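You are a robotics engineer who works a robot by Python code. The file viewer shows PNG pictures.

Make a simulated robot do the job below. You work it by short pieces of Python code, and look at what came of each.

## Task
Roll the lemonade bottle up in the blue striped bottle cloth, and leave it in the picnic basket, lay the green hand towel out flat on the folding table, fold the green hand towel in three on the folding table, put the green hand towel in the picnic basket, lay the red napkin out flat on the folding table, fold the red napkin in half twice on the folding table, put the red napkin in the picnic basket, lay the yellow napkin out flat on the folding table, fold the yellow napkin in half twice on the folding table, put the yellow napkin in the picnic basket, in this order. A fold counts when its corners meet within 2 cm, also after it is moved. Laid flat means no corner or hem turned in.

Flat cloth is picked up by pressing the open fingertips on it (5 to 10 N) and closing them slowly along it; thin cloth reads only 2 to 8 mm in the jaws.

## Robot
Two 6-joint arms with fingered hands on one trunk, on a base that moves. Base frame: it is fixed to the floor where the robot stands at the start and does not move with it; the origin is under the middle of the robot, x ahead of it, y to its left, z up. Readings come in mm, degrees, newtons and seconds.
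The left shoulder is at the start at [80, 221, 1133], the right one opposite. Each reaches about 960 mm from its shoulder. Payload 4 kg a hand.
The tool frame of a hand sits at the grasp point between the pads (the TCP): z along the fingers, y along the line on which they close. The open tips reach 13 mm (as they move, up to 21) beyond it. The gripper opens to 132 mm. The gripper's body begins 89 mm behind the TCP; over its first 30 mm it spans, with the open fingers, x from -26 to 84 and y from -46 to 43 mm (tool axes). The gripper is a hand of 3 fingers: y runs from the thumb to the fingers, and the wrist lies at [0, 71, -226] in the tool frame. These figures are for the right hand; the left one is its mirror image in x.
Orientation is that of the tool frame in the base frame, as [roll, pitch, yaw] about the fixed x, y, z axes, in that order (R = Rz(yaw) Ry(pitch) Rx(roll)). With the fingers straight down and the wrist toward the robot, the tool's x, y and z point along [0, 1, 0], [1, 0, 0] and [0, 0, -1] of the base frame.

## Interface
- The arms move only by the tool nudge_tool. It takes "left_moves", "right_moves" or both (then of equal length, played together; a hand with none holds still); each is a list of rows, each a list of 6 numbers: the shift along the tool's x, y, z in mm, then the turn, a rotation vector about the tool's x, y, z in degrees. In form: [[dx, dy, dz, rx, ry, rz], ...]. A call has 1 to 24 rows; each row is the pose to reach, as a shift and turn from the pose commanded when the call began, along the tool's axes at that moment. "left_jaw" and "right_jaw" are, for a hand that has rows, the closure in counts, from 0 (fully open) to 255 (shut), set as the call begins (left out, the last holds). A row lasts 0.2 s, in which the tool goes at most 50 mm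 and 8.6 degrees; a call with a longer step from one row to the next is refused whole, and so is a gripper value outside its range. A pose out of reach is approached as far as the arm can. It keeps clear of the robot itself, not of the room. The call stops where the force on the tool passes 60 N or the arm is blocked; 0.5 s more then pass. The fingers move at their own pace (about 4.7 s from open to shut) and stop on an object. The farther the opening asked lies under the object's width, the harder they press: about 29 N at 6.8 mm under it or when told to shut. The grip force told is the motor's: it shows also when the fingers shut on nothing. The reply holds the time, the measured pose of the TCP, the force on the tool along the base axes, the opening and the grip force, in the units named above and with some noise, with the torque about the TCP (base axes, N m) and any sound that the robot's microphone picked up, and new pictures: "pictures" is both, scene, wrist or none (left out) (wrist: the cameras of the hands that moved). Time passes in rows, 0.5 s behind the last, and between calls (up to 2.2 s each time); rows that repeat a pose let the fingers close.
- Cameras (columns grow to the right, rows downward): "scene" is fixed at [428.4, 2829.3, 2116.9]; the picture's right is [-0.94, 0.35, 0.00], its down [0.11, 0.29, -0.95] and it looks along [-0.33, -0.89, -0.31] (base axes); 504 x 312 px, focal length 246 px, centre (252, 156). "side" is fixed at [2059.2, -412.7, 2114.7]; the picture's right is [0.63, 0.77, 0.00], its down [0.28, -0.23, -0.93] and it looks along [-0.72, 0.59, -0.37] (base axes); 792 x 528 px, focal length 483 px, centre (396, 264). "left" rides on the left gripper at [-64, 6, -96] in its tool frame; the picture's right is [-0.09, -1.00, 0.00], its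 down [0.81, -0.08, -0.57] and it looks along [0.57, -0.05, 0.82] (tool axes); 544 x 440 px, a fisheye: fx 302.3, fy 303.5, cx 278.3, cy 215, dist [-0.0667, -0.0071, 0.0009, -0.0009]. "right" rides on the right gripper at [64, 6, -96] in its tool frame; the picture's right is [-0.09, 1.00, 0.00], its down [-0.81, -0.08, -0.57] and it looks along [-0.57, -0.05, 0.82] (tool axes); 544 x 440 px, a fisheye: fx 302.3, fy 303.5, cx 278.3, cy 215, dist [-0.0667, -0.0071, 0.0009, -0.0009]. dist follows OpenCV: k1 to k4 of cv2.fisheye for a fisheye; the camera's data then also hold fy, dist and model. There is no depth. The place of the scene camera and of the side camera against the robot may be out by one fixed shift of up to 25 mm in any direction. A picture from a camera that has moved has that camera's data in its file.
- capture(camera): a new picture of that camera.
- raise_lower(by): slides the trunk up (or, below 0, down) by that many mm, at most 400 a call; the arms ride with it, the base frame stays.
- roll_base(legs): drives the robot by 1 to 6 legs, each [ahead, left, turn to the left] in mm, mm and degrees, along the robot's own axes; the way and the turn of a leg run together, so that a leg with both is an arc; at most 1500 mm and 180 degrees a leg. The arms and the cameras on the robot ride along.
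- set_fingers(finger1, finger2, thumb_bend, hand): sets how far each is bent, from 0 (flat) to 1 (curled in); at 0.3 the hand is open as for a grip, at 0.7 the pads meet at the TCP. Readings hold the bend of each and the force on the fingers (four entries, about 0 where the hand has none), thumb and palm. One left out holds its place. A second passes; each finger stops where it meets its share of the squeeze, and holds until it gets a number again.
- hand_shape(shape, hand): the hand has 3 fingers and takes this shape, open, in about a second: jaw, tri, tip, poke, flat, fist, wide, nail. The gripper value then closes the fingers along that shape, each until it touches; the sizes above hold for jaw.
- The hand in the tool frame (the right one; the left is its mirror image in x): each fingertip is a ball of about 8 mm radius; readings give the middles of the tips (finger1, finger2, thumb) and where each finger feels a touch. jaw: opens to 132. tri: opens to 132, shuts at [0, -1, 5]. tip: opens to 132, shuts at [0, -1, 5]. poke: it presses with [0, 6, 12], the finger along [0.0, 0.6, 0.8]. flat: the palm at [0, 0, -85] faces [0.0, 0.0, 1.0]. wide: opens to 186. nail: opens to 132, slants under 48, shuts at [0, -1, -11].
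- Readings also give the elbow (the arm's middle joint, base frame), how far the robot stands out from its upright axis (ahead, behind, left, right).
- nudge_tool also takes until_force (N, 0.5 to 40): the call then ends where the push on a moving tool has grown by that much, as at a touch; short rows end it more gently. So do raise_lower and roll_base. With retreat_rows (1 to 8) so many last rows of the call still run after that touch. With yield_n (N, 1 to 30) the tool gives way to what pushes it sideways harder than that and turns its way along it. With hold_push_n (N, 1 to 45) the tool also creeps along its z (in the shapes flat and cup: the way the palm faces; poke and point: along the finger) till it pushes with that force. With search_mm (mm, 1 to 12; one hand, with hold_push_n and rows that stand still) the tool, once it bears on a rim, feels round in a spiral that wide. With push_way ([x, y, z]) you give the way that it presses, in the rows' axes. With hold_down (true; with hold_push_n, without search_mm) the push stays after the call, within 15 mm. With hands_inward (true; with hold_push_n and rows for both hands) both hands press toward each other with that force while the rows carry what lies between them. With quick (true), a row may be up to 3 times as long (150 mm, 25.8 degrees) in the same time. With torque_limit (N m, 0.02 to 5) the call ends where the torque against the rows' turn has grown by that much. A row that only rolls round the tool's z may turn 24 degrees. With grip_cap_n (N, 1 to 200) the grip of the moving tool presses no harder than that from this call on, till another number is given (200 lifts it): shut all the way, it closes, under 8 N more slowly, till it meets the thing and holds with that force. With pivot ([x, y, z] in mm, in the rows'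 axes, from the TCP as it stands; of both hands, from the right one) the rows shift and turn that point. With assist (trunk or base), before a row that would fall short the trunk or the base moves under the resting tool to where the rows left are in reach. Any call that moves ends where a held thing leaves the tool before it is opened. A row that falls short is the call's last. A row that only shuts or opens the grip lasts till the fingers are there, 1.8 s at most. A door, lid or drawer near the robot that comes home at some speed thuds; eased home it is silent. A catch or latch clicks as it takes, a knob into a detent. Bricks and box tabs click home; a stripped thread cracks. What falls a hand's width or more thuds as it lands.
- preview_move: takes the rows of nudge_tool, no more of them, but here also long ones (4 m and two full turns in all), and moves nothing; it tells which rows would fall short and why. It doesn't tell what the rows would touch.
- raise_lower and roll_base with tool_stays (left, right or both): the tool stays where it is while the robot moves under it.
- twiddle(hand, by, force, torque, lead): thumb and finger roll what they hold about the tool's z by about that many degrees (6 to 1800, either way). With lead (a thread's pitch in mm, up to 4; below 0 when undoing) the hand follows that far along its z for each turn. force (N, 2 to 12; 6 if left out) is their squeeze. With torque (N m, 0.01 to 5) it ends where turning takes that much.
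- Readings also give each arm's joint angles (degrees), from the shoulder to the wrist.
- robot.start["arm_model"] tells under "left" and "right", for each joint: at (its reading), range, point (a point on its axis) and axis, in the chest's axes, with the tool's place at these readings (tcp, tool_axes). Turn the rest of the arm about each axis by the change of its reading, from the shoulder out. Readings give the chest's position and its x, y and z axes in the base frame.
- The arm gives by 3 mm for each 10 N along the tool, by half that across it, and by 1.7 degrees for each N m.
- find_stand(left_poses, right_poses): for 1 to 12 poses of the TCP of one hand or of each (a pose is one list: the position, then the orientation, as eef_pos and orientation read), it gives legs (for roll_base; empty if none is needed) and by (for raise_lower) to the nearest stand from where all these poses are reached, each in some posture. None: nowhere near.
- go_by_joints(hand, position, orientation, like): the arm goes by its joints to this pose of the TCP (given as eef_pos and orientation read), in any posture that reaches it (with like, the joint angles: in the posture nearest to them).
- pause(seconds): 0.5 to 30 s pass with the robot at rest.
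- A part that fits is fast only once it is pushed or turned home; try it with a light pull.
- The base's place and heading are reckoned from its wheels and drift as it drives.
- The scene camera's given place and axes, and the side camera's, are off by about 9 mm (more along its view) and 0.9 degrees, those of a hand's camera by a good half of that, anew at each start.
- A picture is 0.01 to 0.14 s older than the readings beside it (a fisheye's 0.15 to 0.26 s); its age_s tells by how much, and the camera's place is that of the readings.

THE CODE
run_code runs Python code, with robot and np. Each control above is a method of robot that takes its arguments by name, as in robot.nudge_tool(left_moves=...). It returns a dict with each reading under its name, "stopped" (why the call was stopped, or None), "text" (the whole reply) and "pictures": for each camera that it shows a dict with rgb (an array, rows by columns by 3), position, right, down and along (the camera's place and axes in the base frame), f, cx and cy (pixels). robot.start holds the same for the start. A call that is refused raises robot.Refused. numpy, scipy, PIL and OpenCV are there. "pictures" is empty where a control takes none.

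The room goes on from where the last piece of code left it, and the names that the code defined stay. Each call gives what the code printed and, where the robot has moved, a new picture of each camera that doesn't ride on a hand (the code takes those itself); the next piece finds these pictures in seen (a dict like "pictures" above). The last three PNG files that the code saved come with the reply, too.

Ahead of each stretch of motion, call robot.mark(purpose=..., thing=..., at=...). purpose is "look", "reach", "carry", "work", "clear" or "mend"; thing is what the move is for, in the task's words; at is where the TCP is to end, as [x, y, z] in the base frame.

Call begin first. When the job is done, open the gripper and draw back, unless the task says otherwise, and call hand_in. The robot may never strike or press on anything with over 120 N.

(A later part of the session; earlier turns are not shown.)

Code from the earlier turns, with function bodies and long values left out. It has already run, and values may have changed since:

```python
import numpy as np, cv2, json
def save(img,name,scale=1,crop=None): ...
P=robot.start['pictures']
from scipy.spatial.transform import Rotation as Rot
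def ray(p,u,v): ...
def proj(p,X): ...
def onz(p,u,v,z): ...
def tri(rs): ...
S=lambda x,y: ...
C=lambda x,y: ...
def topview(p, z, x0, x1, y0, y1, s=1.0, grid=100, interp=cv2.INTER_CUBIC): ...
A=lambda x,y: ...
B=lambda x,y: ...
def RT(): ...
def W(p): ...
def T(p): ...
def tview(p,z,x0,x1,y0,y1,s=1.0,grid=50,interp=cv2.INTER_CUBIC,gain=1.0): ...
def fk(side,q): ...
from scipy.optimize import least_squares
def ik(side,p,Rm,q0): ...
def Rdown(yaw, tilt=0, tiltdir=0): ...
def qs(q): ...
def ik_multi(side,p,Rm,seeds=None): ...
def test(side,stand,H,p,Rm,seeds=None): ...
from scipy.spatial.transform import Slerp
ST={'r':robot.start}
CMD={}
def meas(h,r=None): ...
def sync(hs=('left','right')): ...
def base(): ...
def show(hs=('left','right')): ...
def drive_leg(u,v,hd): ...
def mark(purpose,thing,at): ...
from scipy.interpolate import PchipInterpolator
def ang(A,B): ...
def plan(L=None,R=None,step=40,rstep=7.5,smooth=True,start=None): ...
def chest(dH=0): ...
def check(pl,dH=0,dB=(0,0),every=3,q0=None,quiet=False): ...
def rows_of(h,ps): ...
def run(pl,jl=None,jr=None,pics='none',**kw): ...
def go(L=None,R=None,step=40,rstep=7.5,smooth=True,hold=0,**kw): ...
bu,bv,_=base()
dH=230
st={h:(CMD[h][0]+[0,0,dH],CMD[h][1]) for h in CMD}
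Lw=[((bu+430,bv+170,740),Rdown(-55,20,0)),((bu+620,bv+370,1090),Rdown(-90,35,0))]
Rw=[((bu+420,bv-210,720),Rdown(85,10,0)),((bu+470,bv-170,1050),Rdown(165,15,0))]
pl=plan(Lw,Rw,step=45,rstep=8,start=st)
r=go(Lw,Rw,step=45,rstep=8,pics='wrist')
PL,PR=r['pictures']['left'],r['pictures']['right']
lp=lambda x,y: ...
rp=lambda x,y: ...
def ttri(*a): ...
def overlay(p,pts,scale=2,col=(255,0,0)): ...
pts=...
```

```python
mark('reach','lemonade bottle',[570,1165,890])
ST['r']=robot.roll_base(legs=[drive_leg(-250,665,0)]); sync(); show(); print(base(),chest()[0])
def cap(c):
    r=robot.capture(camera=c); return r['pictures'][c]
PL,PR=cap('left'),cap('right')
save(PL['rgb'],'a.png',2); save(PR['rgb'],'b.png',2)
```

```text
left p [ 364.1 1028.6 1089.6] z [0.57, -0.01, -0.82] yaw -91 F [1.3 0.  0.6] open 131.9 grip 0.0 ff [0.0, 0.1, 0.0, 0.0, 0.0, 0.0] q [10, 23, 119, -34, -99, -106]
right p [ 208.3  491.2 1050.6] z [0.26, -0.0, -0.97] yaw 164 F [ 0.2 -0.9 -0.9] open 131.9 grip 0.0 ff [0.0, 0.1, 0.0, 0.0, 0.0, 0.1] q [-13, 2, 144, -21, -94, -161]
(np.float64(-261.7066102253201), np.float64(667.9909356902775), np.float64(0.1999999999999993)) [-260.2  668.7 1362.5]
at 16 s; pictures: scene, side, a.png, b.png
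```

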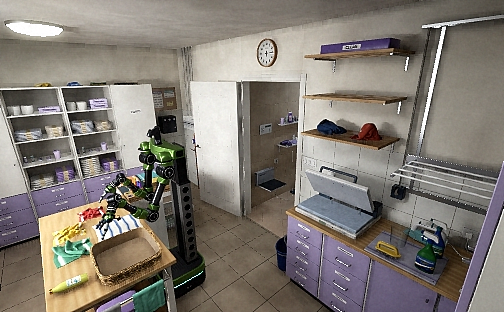

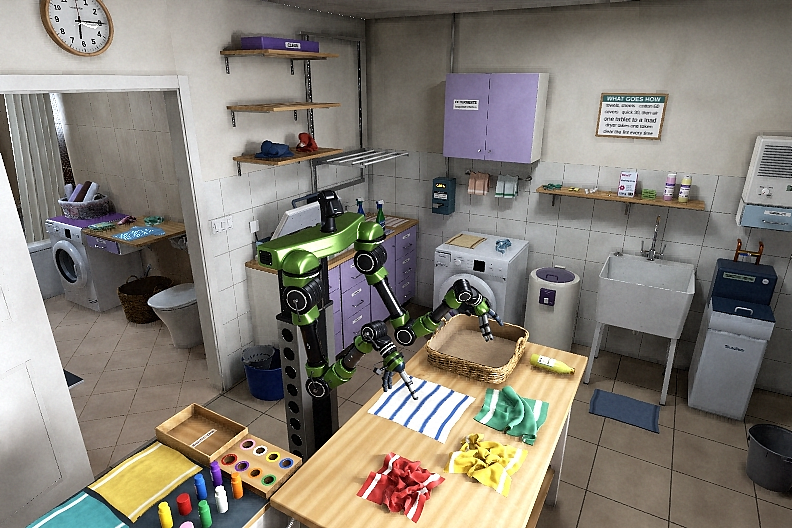

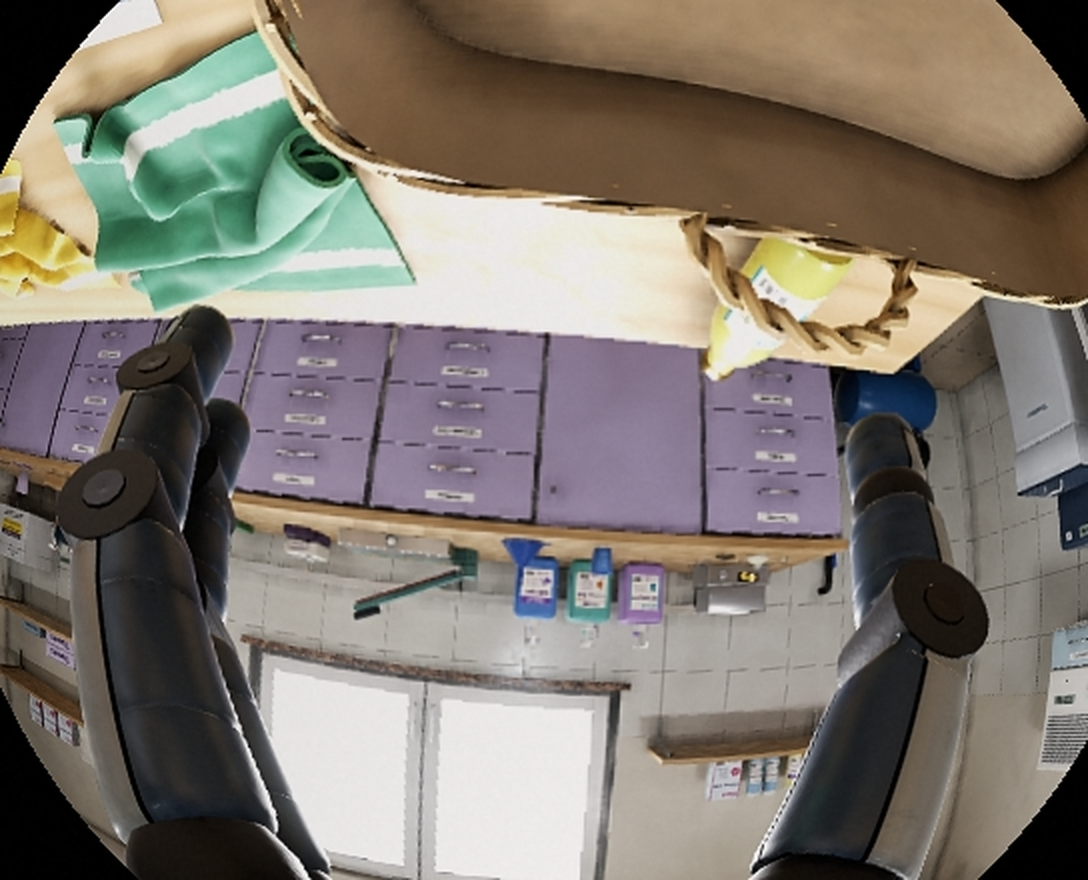

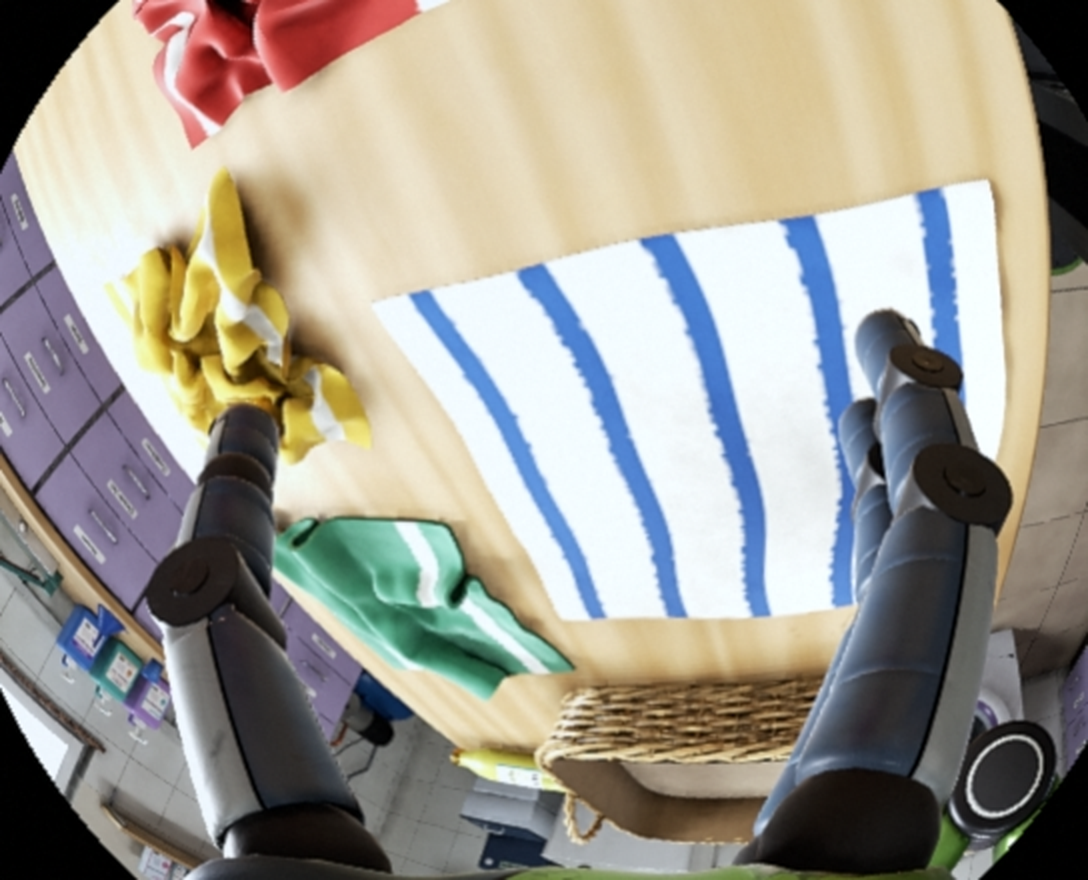

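```python
h2=lambda x,y:(x/2-0.5,y/2-0.5)
print('blue FL',ttri((PL,h2(162,24)),(PR,h2(561,620))))
print('cap',ttri((PL,h2(714,375)),(PR,h2(452,757))))
print('handle far top',ttri((PL,h2(815,340)),(PR,h2(578,838))))
for z in(850,860):
    print(z,[T(onz(PR,*h2(*c),z)) for c in[(989,180),(373,303),(561,620)]], 'green FL',T(onz(PL,*h2(416,283),z)),'edge',T(onz(PR,*h2(1047,200),z)),T(onz(PR,*h2(1015,560),z)),T(onz(PL,*h2(500,330),z)))
    print('bottle',T(onz(PL,*h2(714,375),z+30)),T(onz(PL,*h2(762,240),z+30)),T(onz(PL,*h2(850,262),z+30)))
print('side',[T(onz(P['side'],*S(*c),866)) for c in[(412,428),(682,538),(789,378),(543,295),(1046,395)]])
save(seen['side']['rgb'],'a.png',4,(270,240,600,500))
save(tview(PR,855,-50,750,250,1000,1.3),'b.png')
```

```text
blue FL (array([373.3, 808.1, 879.9]), array([1.7, 1.7]))
cap (array([ 696.9, 1175.1,  904.1]), array([5.4, 5.4]))
handle far top (array([ 450.6, 1138.8, 1006.8]), array([4.6, 4.6]))
850 [array([ 33.8, 525.8, 850. ]), array([401.8, 521.3, 850. ]), array([400.3, 852.9, 850. ])] green FL [686.4 914.8 850. ] edge [ -7.5 538.5 850. ] [-15.9 836.  850. ] [761.1 986.8 850. ]
bottle [ 756.9 1194.4  880. ] [ 547.9 1165.8  880. ] [ 551.9 1238.2  880. ]
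860 [array([ 38.2, 522.5, 860. ]), array([393.5, 518.2, 860. ]), array([392. , 838.3, 860. ])] green FL [671.1 918.7 860. ] edge [ -1.7 534.8 860. ] [ -9.7 822.  860. ] [743.1 988.1 860. ]
bottle [ 737.  1187.6  890. ] [ 536.2 1160.2  890. ] [ 540.1 1229.7  890. ]
side [array([ 40.5, 502.6, 866. ]), array([378.7, 496. , 866. ]), array([376.8, 801.7, 866. ]), array([ 42.5, 804.4, 866. ]), array([647.7, 921.6, 866. ])]
at 16 s; pictures: a.png, b.png
```

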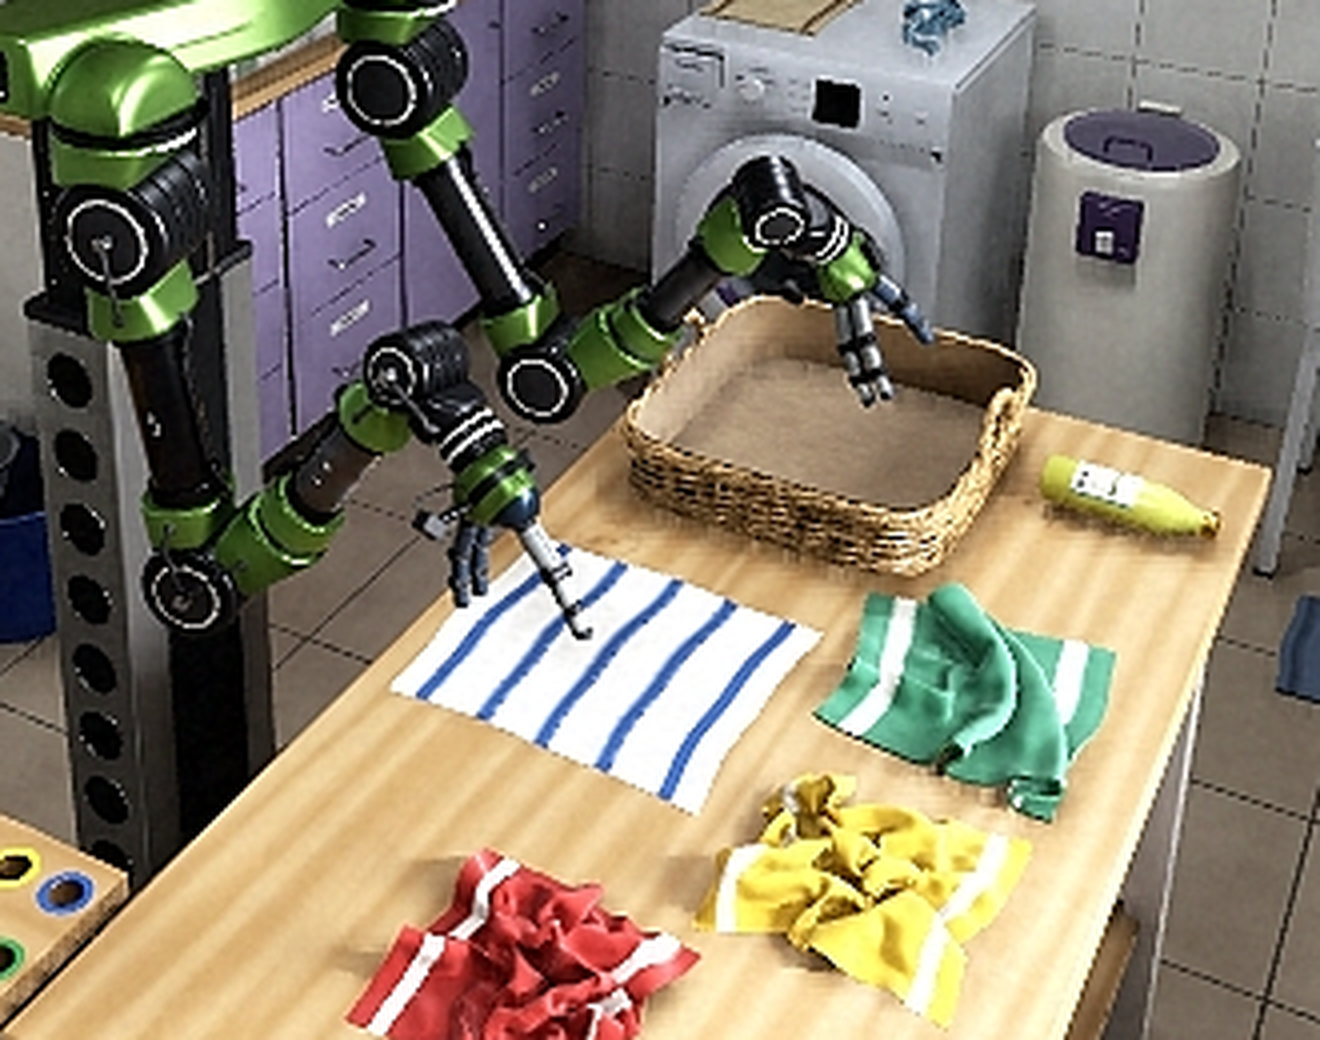

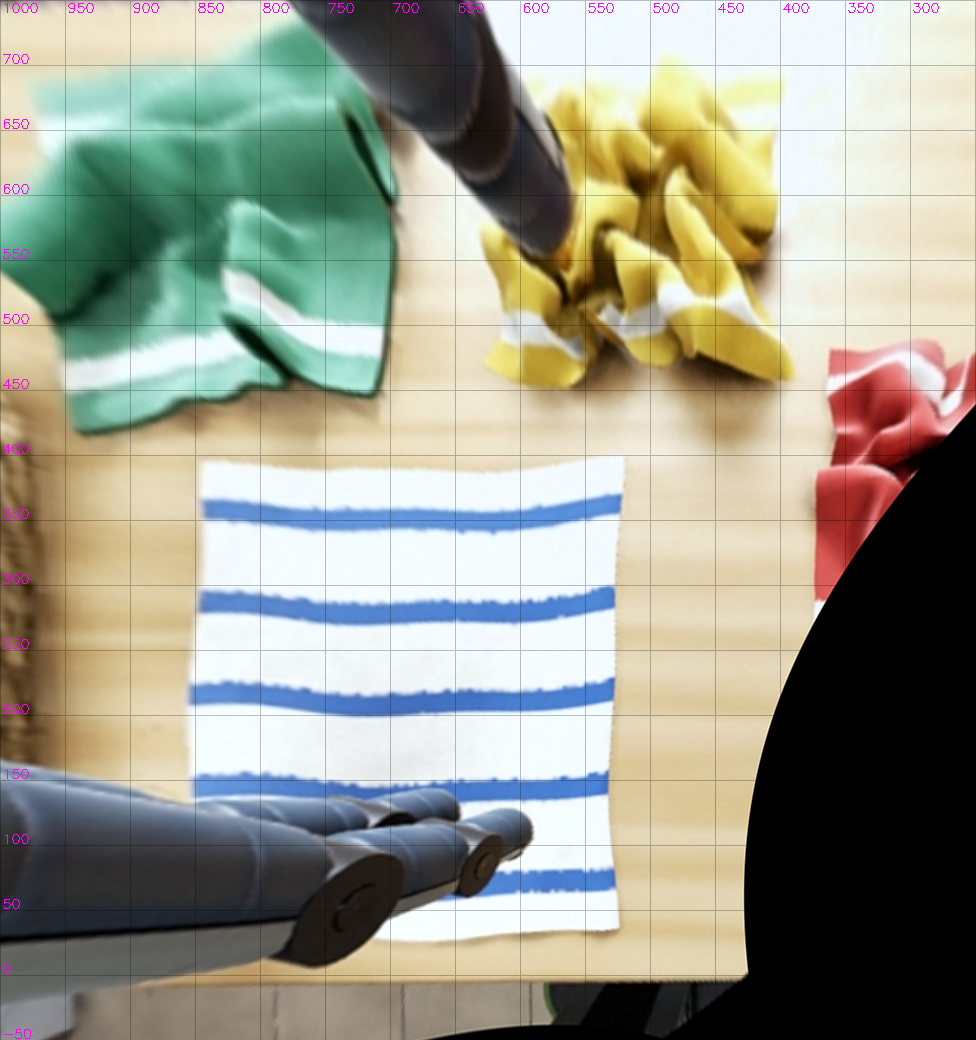

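```python
ZT=875.
print([T(onz(PL,*h2(*c),ZT+30)) for c in[(714,375),(762,240),(850,262),(722,308),(800,320)]])
print('rim',[T(onz(PL,*h2(*c),z)) for z in (965,975) for c in[(500,192),(690,222),(905,265)]])
for stand in[(-225,880),(-225,840)]:
  for H in(1300,1320,1362):
    for t in(15,20):
        print(stand,H,t,test('left',stand,H,(603,1181,905),Rdown(-90,t,0)))
print(test('left',(-260,665),1400,(205,665,905),Rdown(-180,18,-90)))
print(test('left',(-225,880),1362,(603,1181,1040),Rdown(-90,18,0)))
```

```text
[array([ 707.1, 1177.5,  905. ]), array([ 518.8, 1151.7,  905. ]), array([ 522.4, 1216.9,  905. ]), array([ 600.3, 1150.7,  905. ]), array([ 600.9, 1213.6,  905. ])]
rim [array([ 438.2, 1003.7,  965. ]), array([ 445. , 1083.4,  965. ]), array([ 443.7, 1195.3,  965. ]), array([ 427.2, 1004.9,  975. ]), array([ 433.6, 1079.8,  975. ]), array([ 432.4, 1185. ,  975. ])]
(-225, 880) 1300 15 [1, 62, 28, -41, -78, -81] e=0 elbow=[ 203. 1106. 1160.]
(-225, 880) 1300 20 [1, 55, 41, -41, -79, -82] e=0 elbow=[ 182. 1106. 1116.]
(-225, 880) 1320 15 [1, 65, 20, -42, -74, -77] e=0 elbow=[ 208. 1106. 1194.]
(-225, 880) 1320 20 [1, 55, 38, -41, -77, -79] e=0 elbow=[ 182. 1106. 1137.]
(-225, 880) 1362 15 [1, 65, 12, -44, -68, -71] e=9 elbow=[ 209. 1106. 1238.]
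(-225, 880) 1362 20 [1, 58, 25, -43, -69, -73] e=0 elbow=[ 191. 1106. 1196.]
(-225, 840) 1300 15 [4, 63, 26, -40, -75, -83] e=0 elbow=[ 204. 1086. 1166.]
(-225, 840) 1300 20 [4, 55, 40, -40, -77, -84] e=0 elbow=[ 183. 1085. 1119.]
(-225, 840) 1320 15 [4, 68, 12, -42, -69, -77] e=0 elbow=[ 214. 1087. 1217.]
(-225, 840) 1320 20 [4, 56, 37, -40, -74, -82] e=0 elbow=[ 183. 1085. 1141.]
(-225, 840) 1362 15 [4, 65, 12, -43, -65, -74] e=11 elbow=[ 208. 1087. 1238.]
(-225, 840) 1362 20 [4, 59, 23, -43, -66, -74] e=0 elbow=[ 194. 1086. 1203.]
[-26, -3, 115, -4, -69, -148] e=0 elbow=[-164.  878. 1024.]
[1, 59, 46, -40, -87, -89] e=0 elbow=[ 193. 1106. 1201.]
at 16 s; pictures: none, as the robot has not moved
```

```python
mark('reach','lemonade bottle',[605,1182,912])
ST['r']=robot.roll_base(legs=[drive_leg(-225,860,0)]); sync(); print(base())
Rb=Rdown(-90,20,0)
Lw=[((520,1195,1075),Rdown(-90,24,0)),((595,1182,1000),Rb)]
pl=plan(Lw,None); check(pl,quiet=True)
r=run(pl,jl=45,pics='wrist'); show(['left']); print(r['left_fingertips'])
PL=r['pictures']['left']; save(PL['rgb'],'a.png',2); save(tview(PL,905,430,780,1020,1340,2.5,gain=0.9),'b.png')
```

```text
(np.float64(-234.86838851661344), np.float64(806.1842779883574), np.float64(0.09999999999999787))
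left rows 7 worst 0.0 maxjump 15 end [7, 58, 42, -38, -77, -89]
left p [ 594.7 1182.4 1000.5] z [0.34, -0.0, -0.94] yaw -90 F [ 0.6 -0.7  0.3] open 108.8 grip 0.1 ff [0.1, 0.1, 0.0, 0.0, 0.0, 0.0] q [7, 57, 44, -38, -78, -90]
  >> ["left joints allow a turn about the tool's z of: [70.0, -20.0]", 'the left forearm leant on something, up to 16 N', 'stops so far: 1']
[[-12.5, 62.0, 5.7], [11.7, 62.1, 5.4], [0.2, -64.3, 3.8]]
at 26 s; pictures: scene, side, a.png, b.png
```

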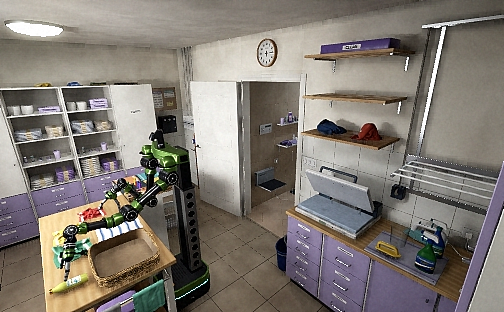

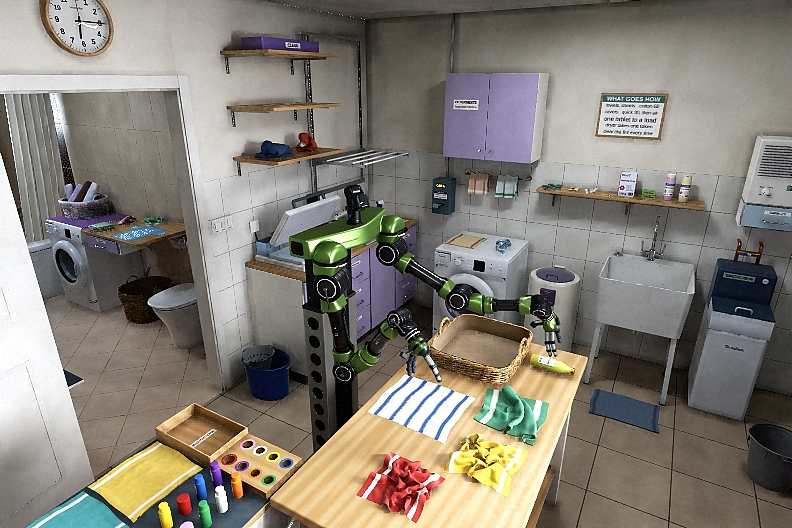

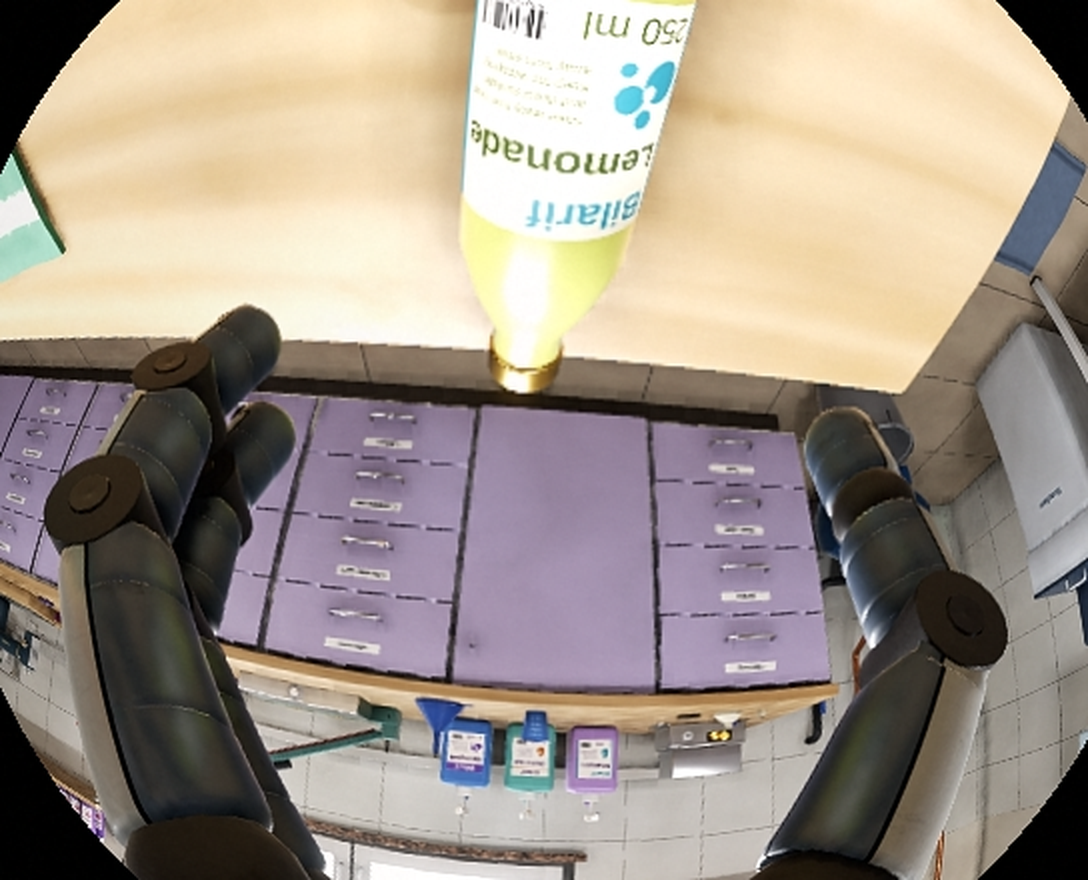

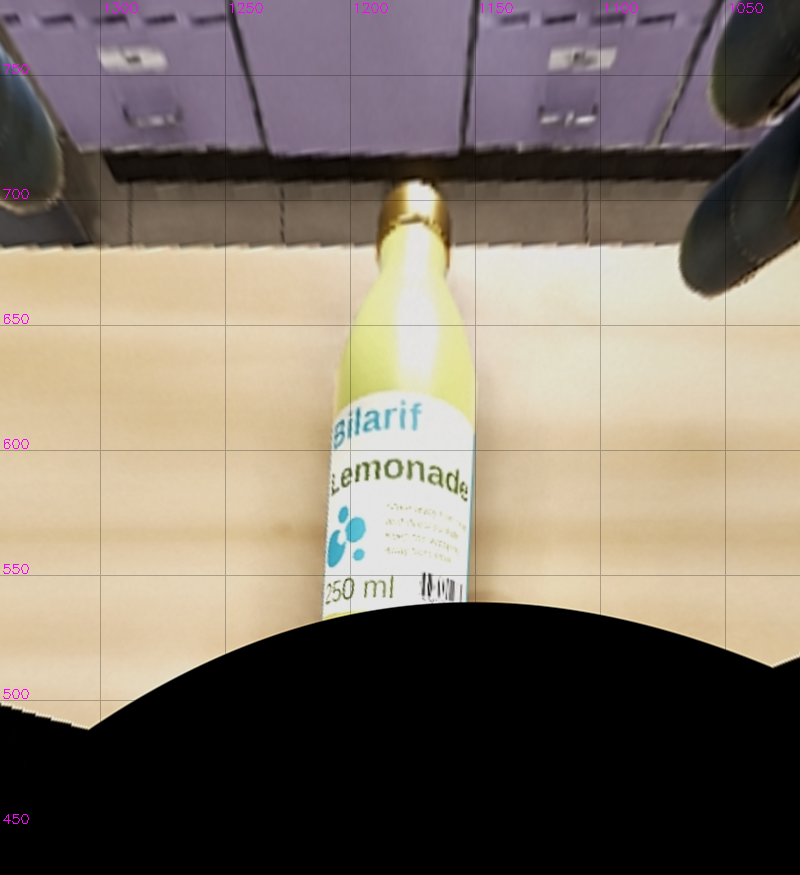

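```python
a=P['side']['rgb']; b=seen['side']['rgb']
save(np.vstack([a[300:400,410:590],b[300:400,410:590]]),'a.png',6)
a=P['scene']['rgb']; b=seen['scene']['rgb']
save(np.vstack([a[220:295,60:190],b[220:295,60:190]]),'b.png',7)
print(r['text'])
```

```text
clock: 25.9
left_eef_pos: [1055.7, 1324.0, 1000.5]
left_orientation: [179.9, -20.0, 20.7]
left_contact_force: [0.8, -0.4, 0.3]
left_moment: [0.06, 0.12, 0.05]
left_opening: 108.8
left_gripper_force: 0.1
left_shape: jaw
left_bend: [0.37, 0.37, 0.37]
left_finger forces: [0.1, 0.1, 0.0, 0.0, 0.0, 0.0]
left_fingertips: [[-12.5, 62.0, 5.7], [11.7, 62.1, 5.4], [0.2, -64.3, 3.8]]
left_joint angles: [7.3, 56.7, 0.0, 44.1, -38.1, -78.3, -89.5]
left_elbow: [702.0, 1068.0, 1188.0]
right_eef_pos: [913.6, 676.9, 1051.1]
right_orientation: [-165.6, 3.8, -84.5]
right_contact_force: [0.5, -0.7, -1.0]
right_moment: [0.13, -0.02, 0.04]
right_opening: 131.9
right_gripper_force: 0.1
right_shape: jaw
right_bend: [0.3, 0.3, 0.3]
right_finger forces: [0.1, 0.1, 0.0, 0.1, 0.0, 0.0]
right_fingertips: [[12.1, 73.3, 4.8], [-11.6, 73.9, 5.1], [0.8, -74.4, 4.4]]
right_joint angles: [-13.4, 1.8, 0.0, 144.5, -20.9, -94.2, -161.3]
right_elbow: [604.0, 526.0, 989.0]
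left joints allow a turn about the tool's z of: [70.0, -20.0]
the left forearm leant on something, up to 16 N
trunk travel left (down, up): [-615.0, 225.0]
robot x, y, heading: [411.5, 680.1, 20.7]
stands out: [860.0, 290.0, 460.0, 310.0]
chest position: [413.6, 678.9, 1362.6]
chest axes: [[0.9356, 0.353, -0.0029], [-0.353, 0.9356, -0.0004], [0.0026, 0.0014, 1.0]]
stops so far: 1
at 26 s; pictures: a.png, b.png
```

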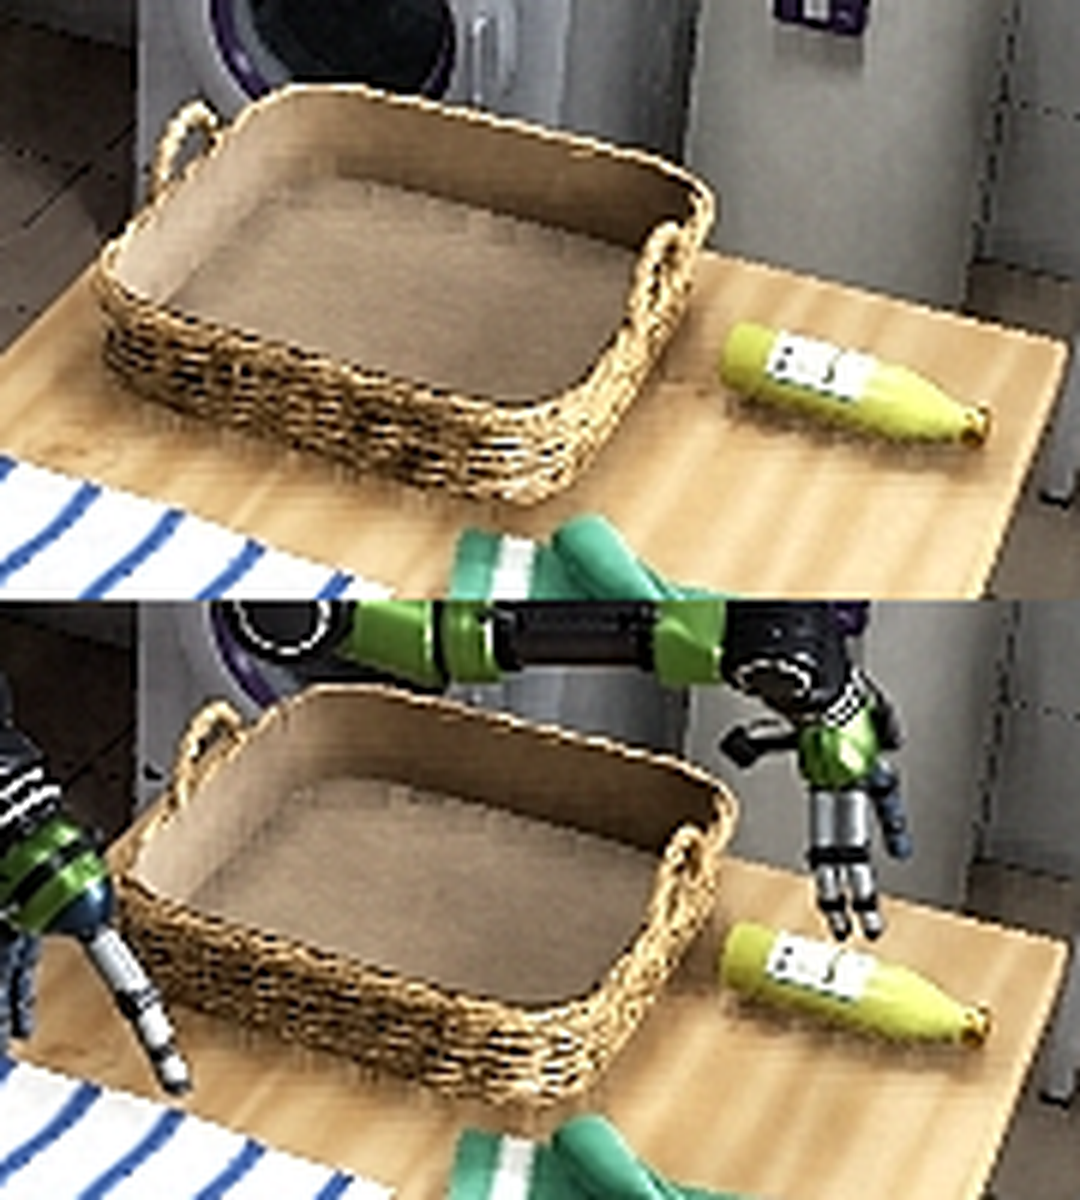

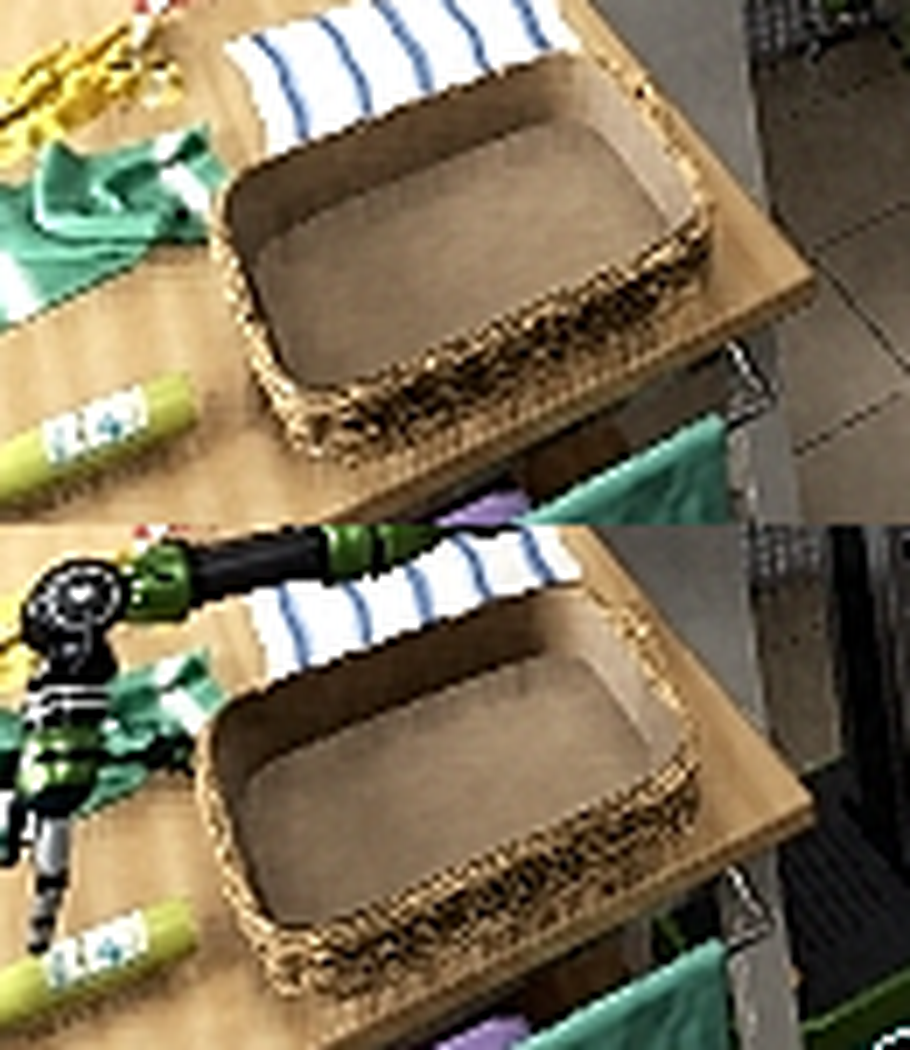

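```python
sd=seen['side']
for nm,(a,b) in {'far handle':((660,232),(682,235)),'near handle':((200,103),(222,103))}.items():
    print(nm,T(onz(sd,a[0]/6+409.5,a[1]/6+299.5,1003)),T(onz(sd,b[0]/6+409.5,b[1]/6+299.5,1003)))
PR=cap('right'); save(PR['rgb'],'a.png',2)
# basket as a point cloud (rim, walls, handles), table frame as the hands see it
def basket_pts(u0=75,u1=462,v0=950,v1=1335,zr=975):
    pts=[]
    for z in(zr,zr-30,zr-60):
        pts+=[(u,v,z) for u in np.linspace(u0,u1,27) for v in(v0,v1)]+[(u,v,z) for v in np.linspace(v0,v1,27) for u in(u0,u1)]
    vc=(v0+v1)/2
    for u in(u0+5,u1+5):
        pts+=[(u,vc+55*np.cos(a),zr+45*np.sin(a)) for a in np.linspace(0,np.pi,13)]
    return np.array(pts)
BK=basket_pts()
def segd(Pp,a,b):
    d=b-a; t=np.clip((Pp-a)@d/(d@d),0,1); return np.linalg.norm(Pp-(a+t[:,None]*d),axis=1).min()
def caps(h,q,c,Rc):
    p,Rm,pts=fk(h,q); f=lambda x:Rc@x+c
    sh,el,wr,fl=f(pts[1]),f(pts[3]),f(pts[5]),f(pts[6]); p=f(p); Rm=Rc@Rm; sx=1 if h=='right' else -1
    tl=lambda *x:p+Rm@np.array(x,float)
    return {'upper':(sh,el,60),'elbow':(el,el+1e-3,85),'fore':(el,wr,60),'hand':(wr,tl(0,0,-115),48),'cam':(tl(sx*30,6,-110),tl(sx*68,6,-104),18)}
def clear(h,q,c,Rc):
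    out={}
    for k,(a,b,rad) in caps(h,q,c,Rc).items():
        out[k+'/basket']=segd(BK,a,b)-rad
        s=a+np.linspace(0,1,12)[:,None]*(b-a)
        out[k+'/table']=np.hypot(np.maximum(0,-s[:,0]-5),np.maximum(0,s[:,2]-ZT)).min()-rad
    k=min(out,key=out.get); return out[k],k
def check(pl,dH=0,dB=(0,0),every=3,q0=None,quiet=True):
    c,Rc=chest(dH); c=c+[dB[0],dB[1],0]; res={}; Q={}
    for h,ps in pl.items():
        q=np.array((q0 or {}).get(h,ST['r'][h+'_joint angles'])); worst=0; jump=0; lines=[]; cl=(1e9,''); Q[h]=[]; wi=0
        for i,(p,Rm) in enumerate(ps):
            qn,e=ik(h,Rc.T@(p-c),Rc.T@Rm,q); jump=max(jump,np.abs(qn-q).max()); q=qn; Q[h].append(q)
            if e>worst: worst,wi=e,i
            cl=min(cl,clear(h,q,c,Rc))
            if not quiet and(i%every==0 or i==len(ps)-1 or e>2): lines.append(f"  {i} {np.round(p)} {qs(q)} e={e:.0f} elbow={np.round(Rc@fk(h,q)[2][3]+c)}")
        print(h,'rows',len(ps),'worst %.1f@%d'%(worst,wi),'maxjump %.0f'%jump,'end',qs(q),'clear %.0f %s'%cl)
        if lines: print('\n'.join(lines))
        res[h]=q
    if len(pl)==2 or True:
        m=(1e9,''); n=len(next(iter(Q.values())))
        for i in range(n):
            cs=[caps(h,Q[h][i] if h in Q else np.array((q0 or {}).get(h,ST['r'][h+'_joint angles'])),c,Rc) for h in('left','right')]
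            for k1,(a,b,r1) in cs[0].items():
                s=a+np.linspace(0,1,10)[:,None]*(b-a)
                for k2,(a2,b2,r2) in cs[1].items(): m=min(m,(segd(s,a2,b2)-r1-r2,k1+'/'+k2))
        print('  arm-arm %.0f %s'%m)
    return res
for t,dH in((20,0),(18,-50),(16,-70),(20,-50)):
    st={'left':(CMD['left'][0]+[0,0,dH],CMD['left'][1])}
    print(t,dH); check(plan([((610,1179,913),Rdown(-92,t,-2))],None,step=20,start=st),dH=dH)
```

```text
far handle [ 452.6 1130.5 1003. ] [ 468.2 1134.4 1003. ]
near handle [  65.9 1145.9 1003. ] [  81.5 1154.9 1003. ]
20 0
left rows 5 worst 8.6@4 maxjump 14 end [7, 65, 12, -44, -58, -74] clear 21 cam/basket
  arm-arm 285 elbow/fore
18 -50
left rows 3 worst 1.5@2 maxjump 17 end [7, 69, 12, -42, -64, -79] clear 17 cam/basket
  arm-arm 285 elbow/fore
16 -70
left rows 2 worst 3.0@1 maxjump 20 end [7, 71, 12, -41, -67, -82] clear 22 cam/basket
  arm-arm 285 elbow/fore
20 -50
left rows 3 worst 0.0@1 maxjump 8 end [7, 63, 25, -40, -67, -83] clear 16 cam/basket
  arm-arm 285 elbow/fore
at 26 s; pictures: a.png
```

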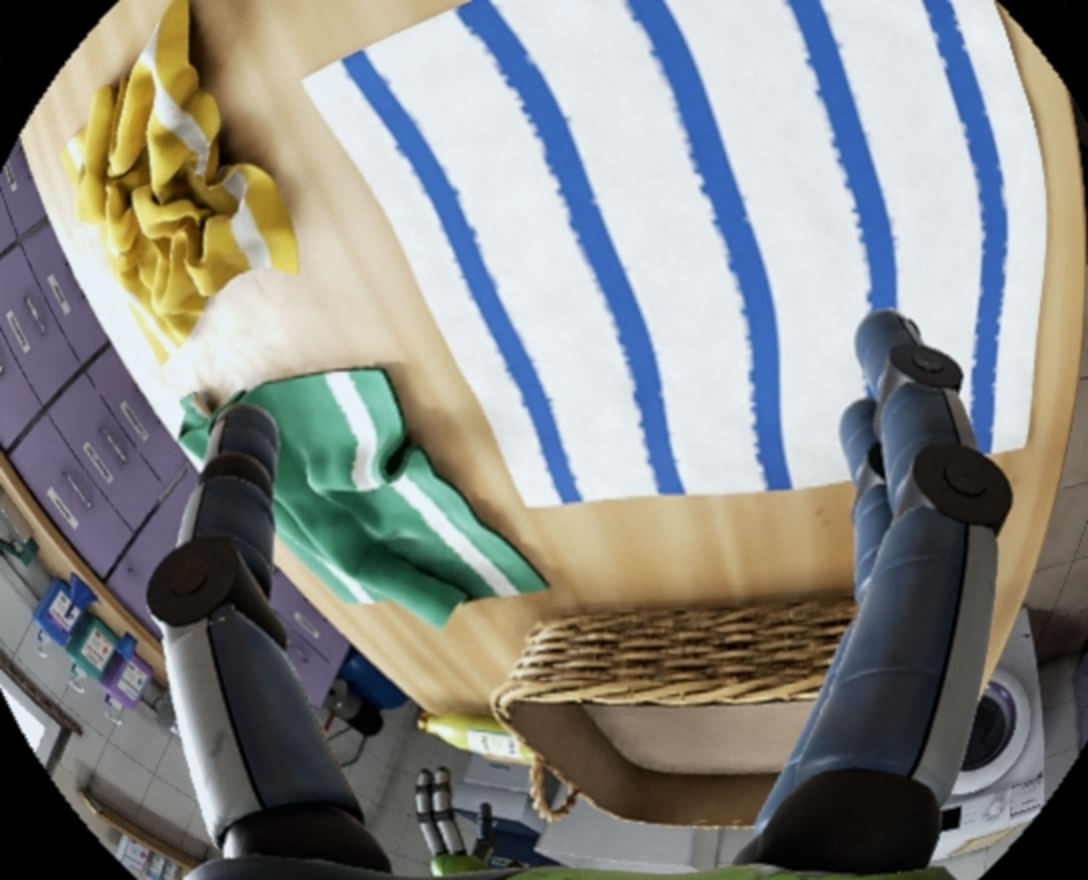

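```python
Rb=Rdown(-92,20,-2)
pl=plan([((610,1179,963),Rb)],None,step=20); check(pl)
mark('reach','lemonade bottle',[610,1179,913])
run(pl); show(['left'])
ST['r']=robot.raise_lower(by=-50,until_force=8); sync(); show(['left'])
if not ST['r']['stopped']:
    r=run({'left':[CMD['left']]*8},jl=170,grip_cap_n=22,pics='wrist'); show(['left']); print(r['left_fingertips'])
    save(r['pictures']['left']['rgb'],'a.png',1.5)
```

```text
left rows 3 worst 0.0@1 maxjump 8 end [7, 63, 25, -40, -67, -83] clear 32 cam/basket
  arm-arm 285 elbow/fore
left p [ 609.2 1179.3  964. ] z [0.34, -0.01, -0.94] yaw -92 F [ 0.9 -0.5  0.1] open 108.8 grip 0.1 ff [0.0, 0.0, 0.1, 0.0, 0.0, 0.1] q [7, 62, 28, -40, -69, -84]
  >> ["left joints allow a turn about the tool's z of: [70.0, 0.0]", 'stops so far: 1']
left p [ 608.9 1178.6  914.1] z [0.34, -0.01, -0.94] yaw -92 F [ 1.  -0.5  0.5] open 108.8 grip 0.1 ff [0.1, 0.0, 0.0, 0.1, 0.0, 0.0] q [7, 62, 28, -40, -69, -84]
  >> ['stops so far: 1']
left p [ 608.8 1179.1  913.3] z [0.34, -0.01, -0.94] yaw -92 F [ 0.9 -0.   0.5] open 49.4 grip 21.5 ff [10.5, 10.3, 0.0, 0.0, 20.4, 0.0] q [7, 62, 28, -40, -69, -84]
  >> ["left joints allow a turn about the tool's z of: [70.0, 0.0]", 'stops so far: 1']
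[[-12.6, 33.1, 5.0], [12.8, 32.0, 5.4], [0.5, -32.0, 2.4]]
at 34 s; pictures: scene, side, a.png
```

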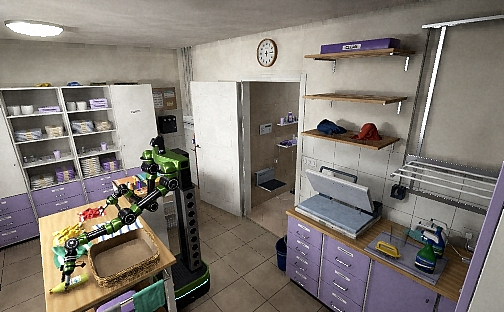

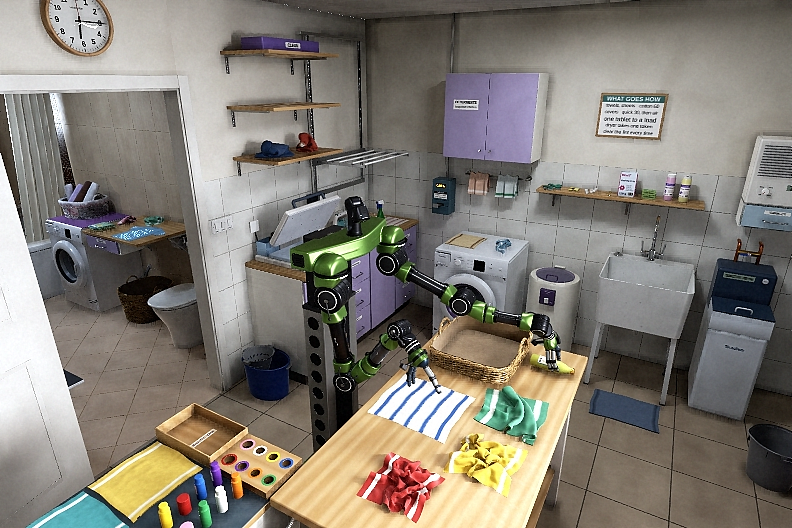

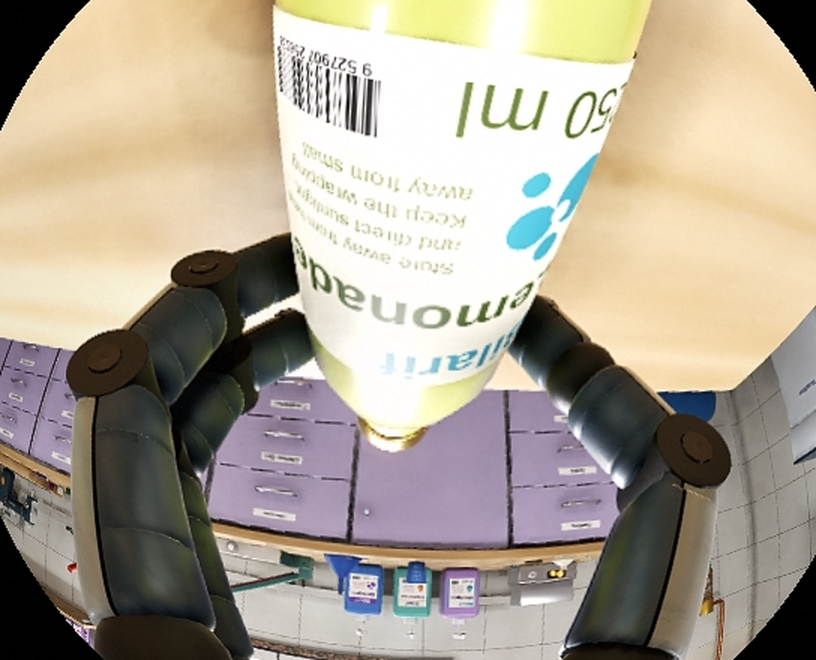

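```python
PL2=r['pictures']['left']
def yz(p,uv):
    o,d=ray(p,*uv); return T(o),RT().T@d
h15=lambda x,y:(x/1.5-0.5,y/1.5-0.5)
lines=[(PL,h2(477,5)),(PL,h2(466,150)),(PL,h2(695,10)),(PL,h2(655,160)),(PL2,h15(273,20)),(PL2,h15(288,200)),(PL2,h15(633,60)),(PL2,h15(575,220))]
def f(x):
    a=np.array([600,x[0],x[1]]); ax=np.array([1,x[2],0]); ax/=np.linalg.norm(ax); out=[]
    for p,uv in lines:
        o,d=yz(p,uv); n=np.cross(ax,d); out.append(abs((o-a)@n)/np.linalg.norm(n)-x[3])
    return out
s=least_squares(f,[1180,903,0,27]); print(s.x.tolist(),np.round(s.fun,2))
```

```text
[1179.299996402122, 912.4289572146807, -0.03220848422870593, 27.049560933716446] [-0.6 -0.3  0.6  0.   0.4  0.5 -0.5 -0.2]
at 34 s; pictures: none, as the robot has not moved
```

```python
mark('carry','lemonade bottle',[213,666,916])
ST['r']=robot.raise_lower(by=130); sync(); show(['left'])
p=cap('left'); save(p['rgb'],'a.png',1.5)
if ST['r']['left_opening']>45 and not ST['r']['stopped']:
    ST['r']=robot.roll_base(legs=[drive_leg(-240,668,0)]); sync(); show(); print(base())
Rp=Rdown(-180,20,-90)
Lw=[((540,850,1035),Rdown(-115,20,-25)),((300,700,990),Rdown(-165,20,-75)),((215,666,950),Rp)]
Rw=[((190,495,1110),Rdown(168,12,0)),((120,510,1060),Rdown(176,4,0)),((90,520,1030),Rdown(180))]
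pl=plan(Lw,Rw,step=40,rstep=7); check(pl);
```

```text
left p [ 609.7 1179.1 1042.7] z [0.34, -0.01, -0.94] yaw -92 F [ 1.1 -1.  -3.7] open 49.3 grip 21.8 ff [10.6, 11.0, 0.1, 0.0, 19.6, 0.1] q [7, 61, 29, -39, -69, -84]
  >> ['stops so far: 1']
left p [ 604.6 1041.9 1043. ] z [0.34, -0.01, -0.94] yaw -92 F [ 0.6 -0.9 -3.7] open 49.3 grip 21.8 ff [10.8, 11.1, 0.0, 0.0, 19.6, 0.0] q [7, 61, 29, -39, -69, -84]
right p [ 229.3  489.8 1131.1] z [0.26, -0.0, -0.97] yaw 164 F [-0.1 -0.9 -0.8] open 131.9 grip 0.0 ff [0.1, 0.0, 0.0, 0.1, 0.0, 0.0] q [-13, 2, 145, -21, -94, -161]
  >> ['stops so far: 1']
(np.float64(-243.42562344850273), np.float64(666.8884283361856), np.float64(-0.10000000000000142))
left rows 15 worst 0.0@11 maxjump 10 end [-26, -5, 117, -3, -69, -147] clear 93 elbow/basket
right rows 15 worst 15.7@11 maxjump 3 end [-22, -20, 147, -14, -89, -162] clear 138 elbow/table
  arm-arm 118 fore/hand
at 39 s; pictures: scene, side, a.png
```

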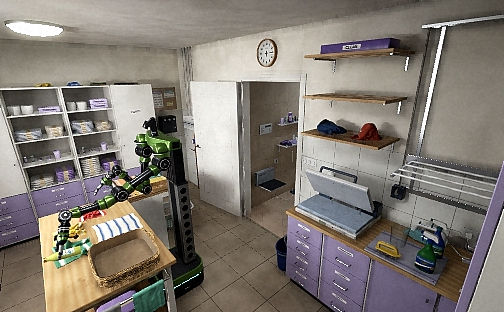

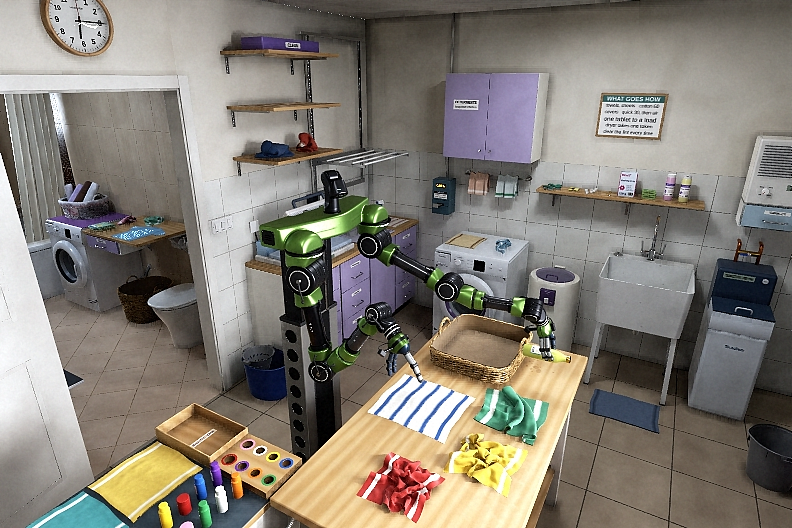

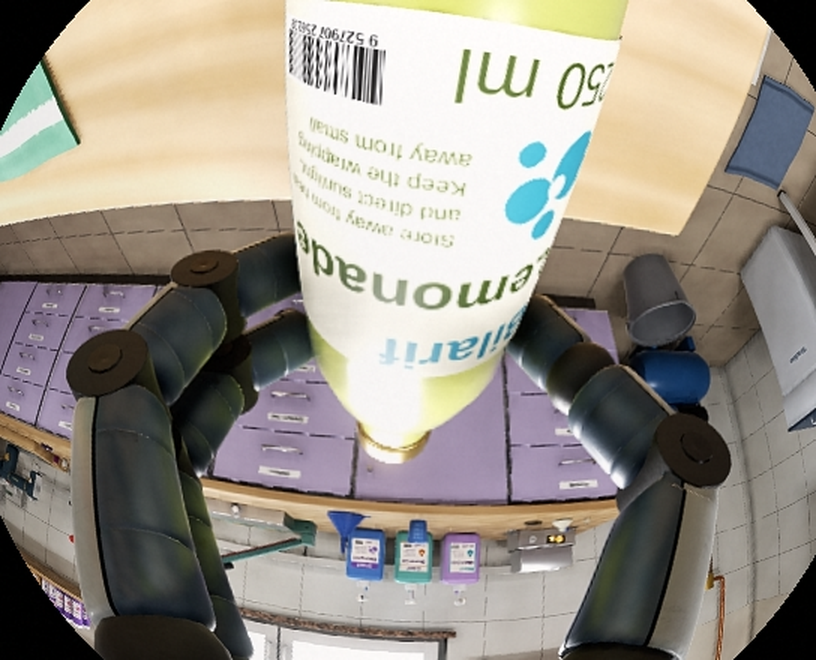

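```python
Rp=Rdown(-180,16,-90)
Lw=[((540,850,1035),Rdown(-115,19,-25)),((300,700,990),Rdown(-165,17,-75)),((215,666,950),Rp)]
Rw=[((205,490,1095),Rdown(167,12,0)),((150,495,1020),Rdown(175,4,0)),((115,505,980),Rdown(180))]
pl=plan(Lw,Rw,step=36,rstep=6.5); check(pl)
mark('carry','lemonade bottle',[215,666,916])
r=run(pl,jr=165,pics='wrist'); show()
PL,PR=r['pictures']['left'],r['pictures']['right']
save(np.hstack([PL['rgb'],PR['rgb']]),'a.png',1.5)
save(np.hstack([tview(PL,882,-20,430,450,900,1.6),tview(PR,882,-20,430,450,900,1.6)]),'b.png')
```

```text
left rows 17 worst 0.0@15 maxjump 8 end [-28, -3, 117, -7, -72, -147] clear 96 elbow/basket
right rows 17 worst 0.0@14 maxjump 2 end [-16, -23, 140, -10, -79, -166] clear 137 elbow/table
  arm-arm 121 hand/hand
left p [214.4 664.5 950.2] z [-0.0, -0.28, -0.96] yaw 180 F [-0.7  0.2 -4.4] open 49.3 grip 22.1 ff [10.5, 10.6, 0.0, 0.0, 19.3, 0.1] q [-28, -3, 117, -6, -72, -147]
right p [113.4 503.4 980.1] z [0.0, -0.0, -1.0] yaw 180 F [0.7 0.2 0.2] open 45.8 grip 0.1 ff [0.0, 0.0, 0.1, 0.0, 0.0, 0.0] q [-16, -23, 140, -11, -79, -165]
  >> ["left joints allow a turn about the tool's z of: [20.0, -70.0]", "right joints allow a turn about the tool's z of: [60.0, 0.0]", 'stops so far: 1']
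at 44 s; pictures: scene, side, a.png, b.png
```

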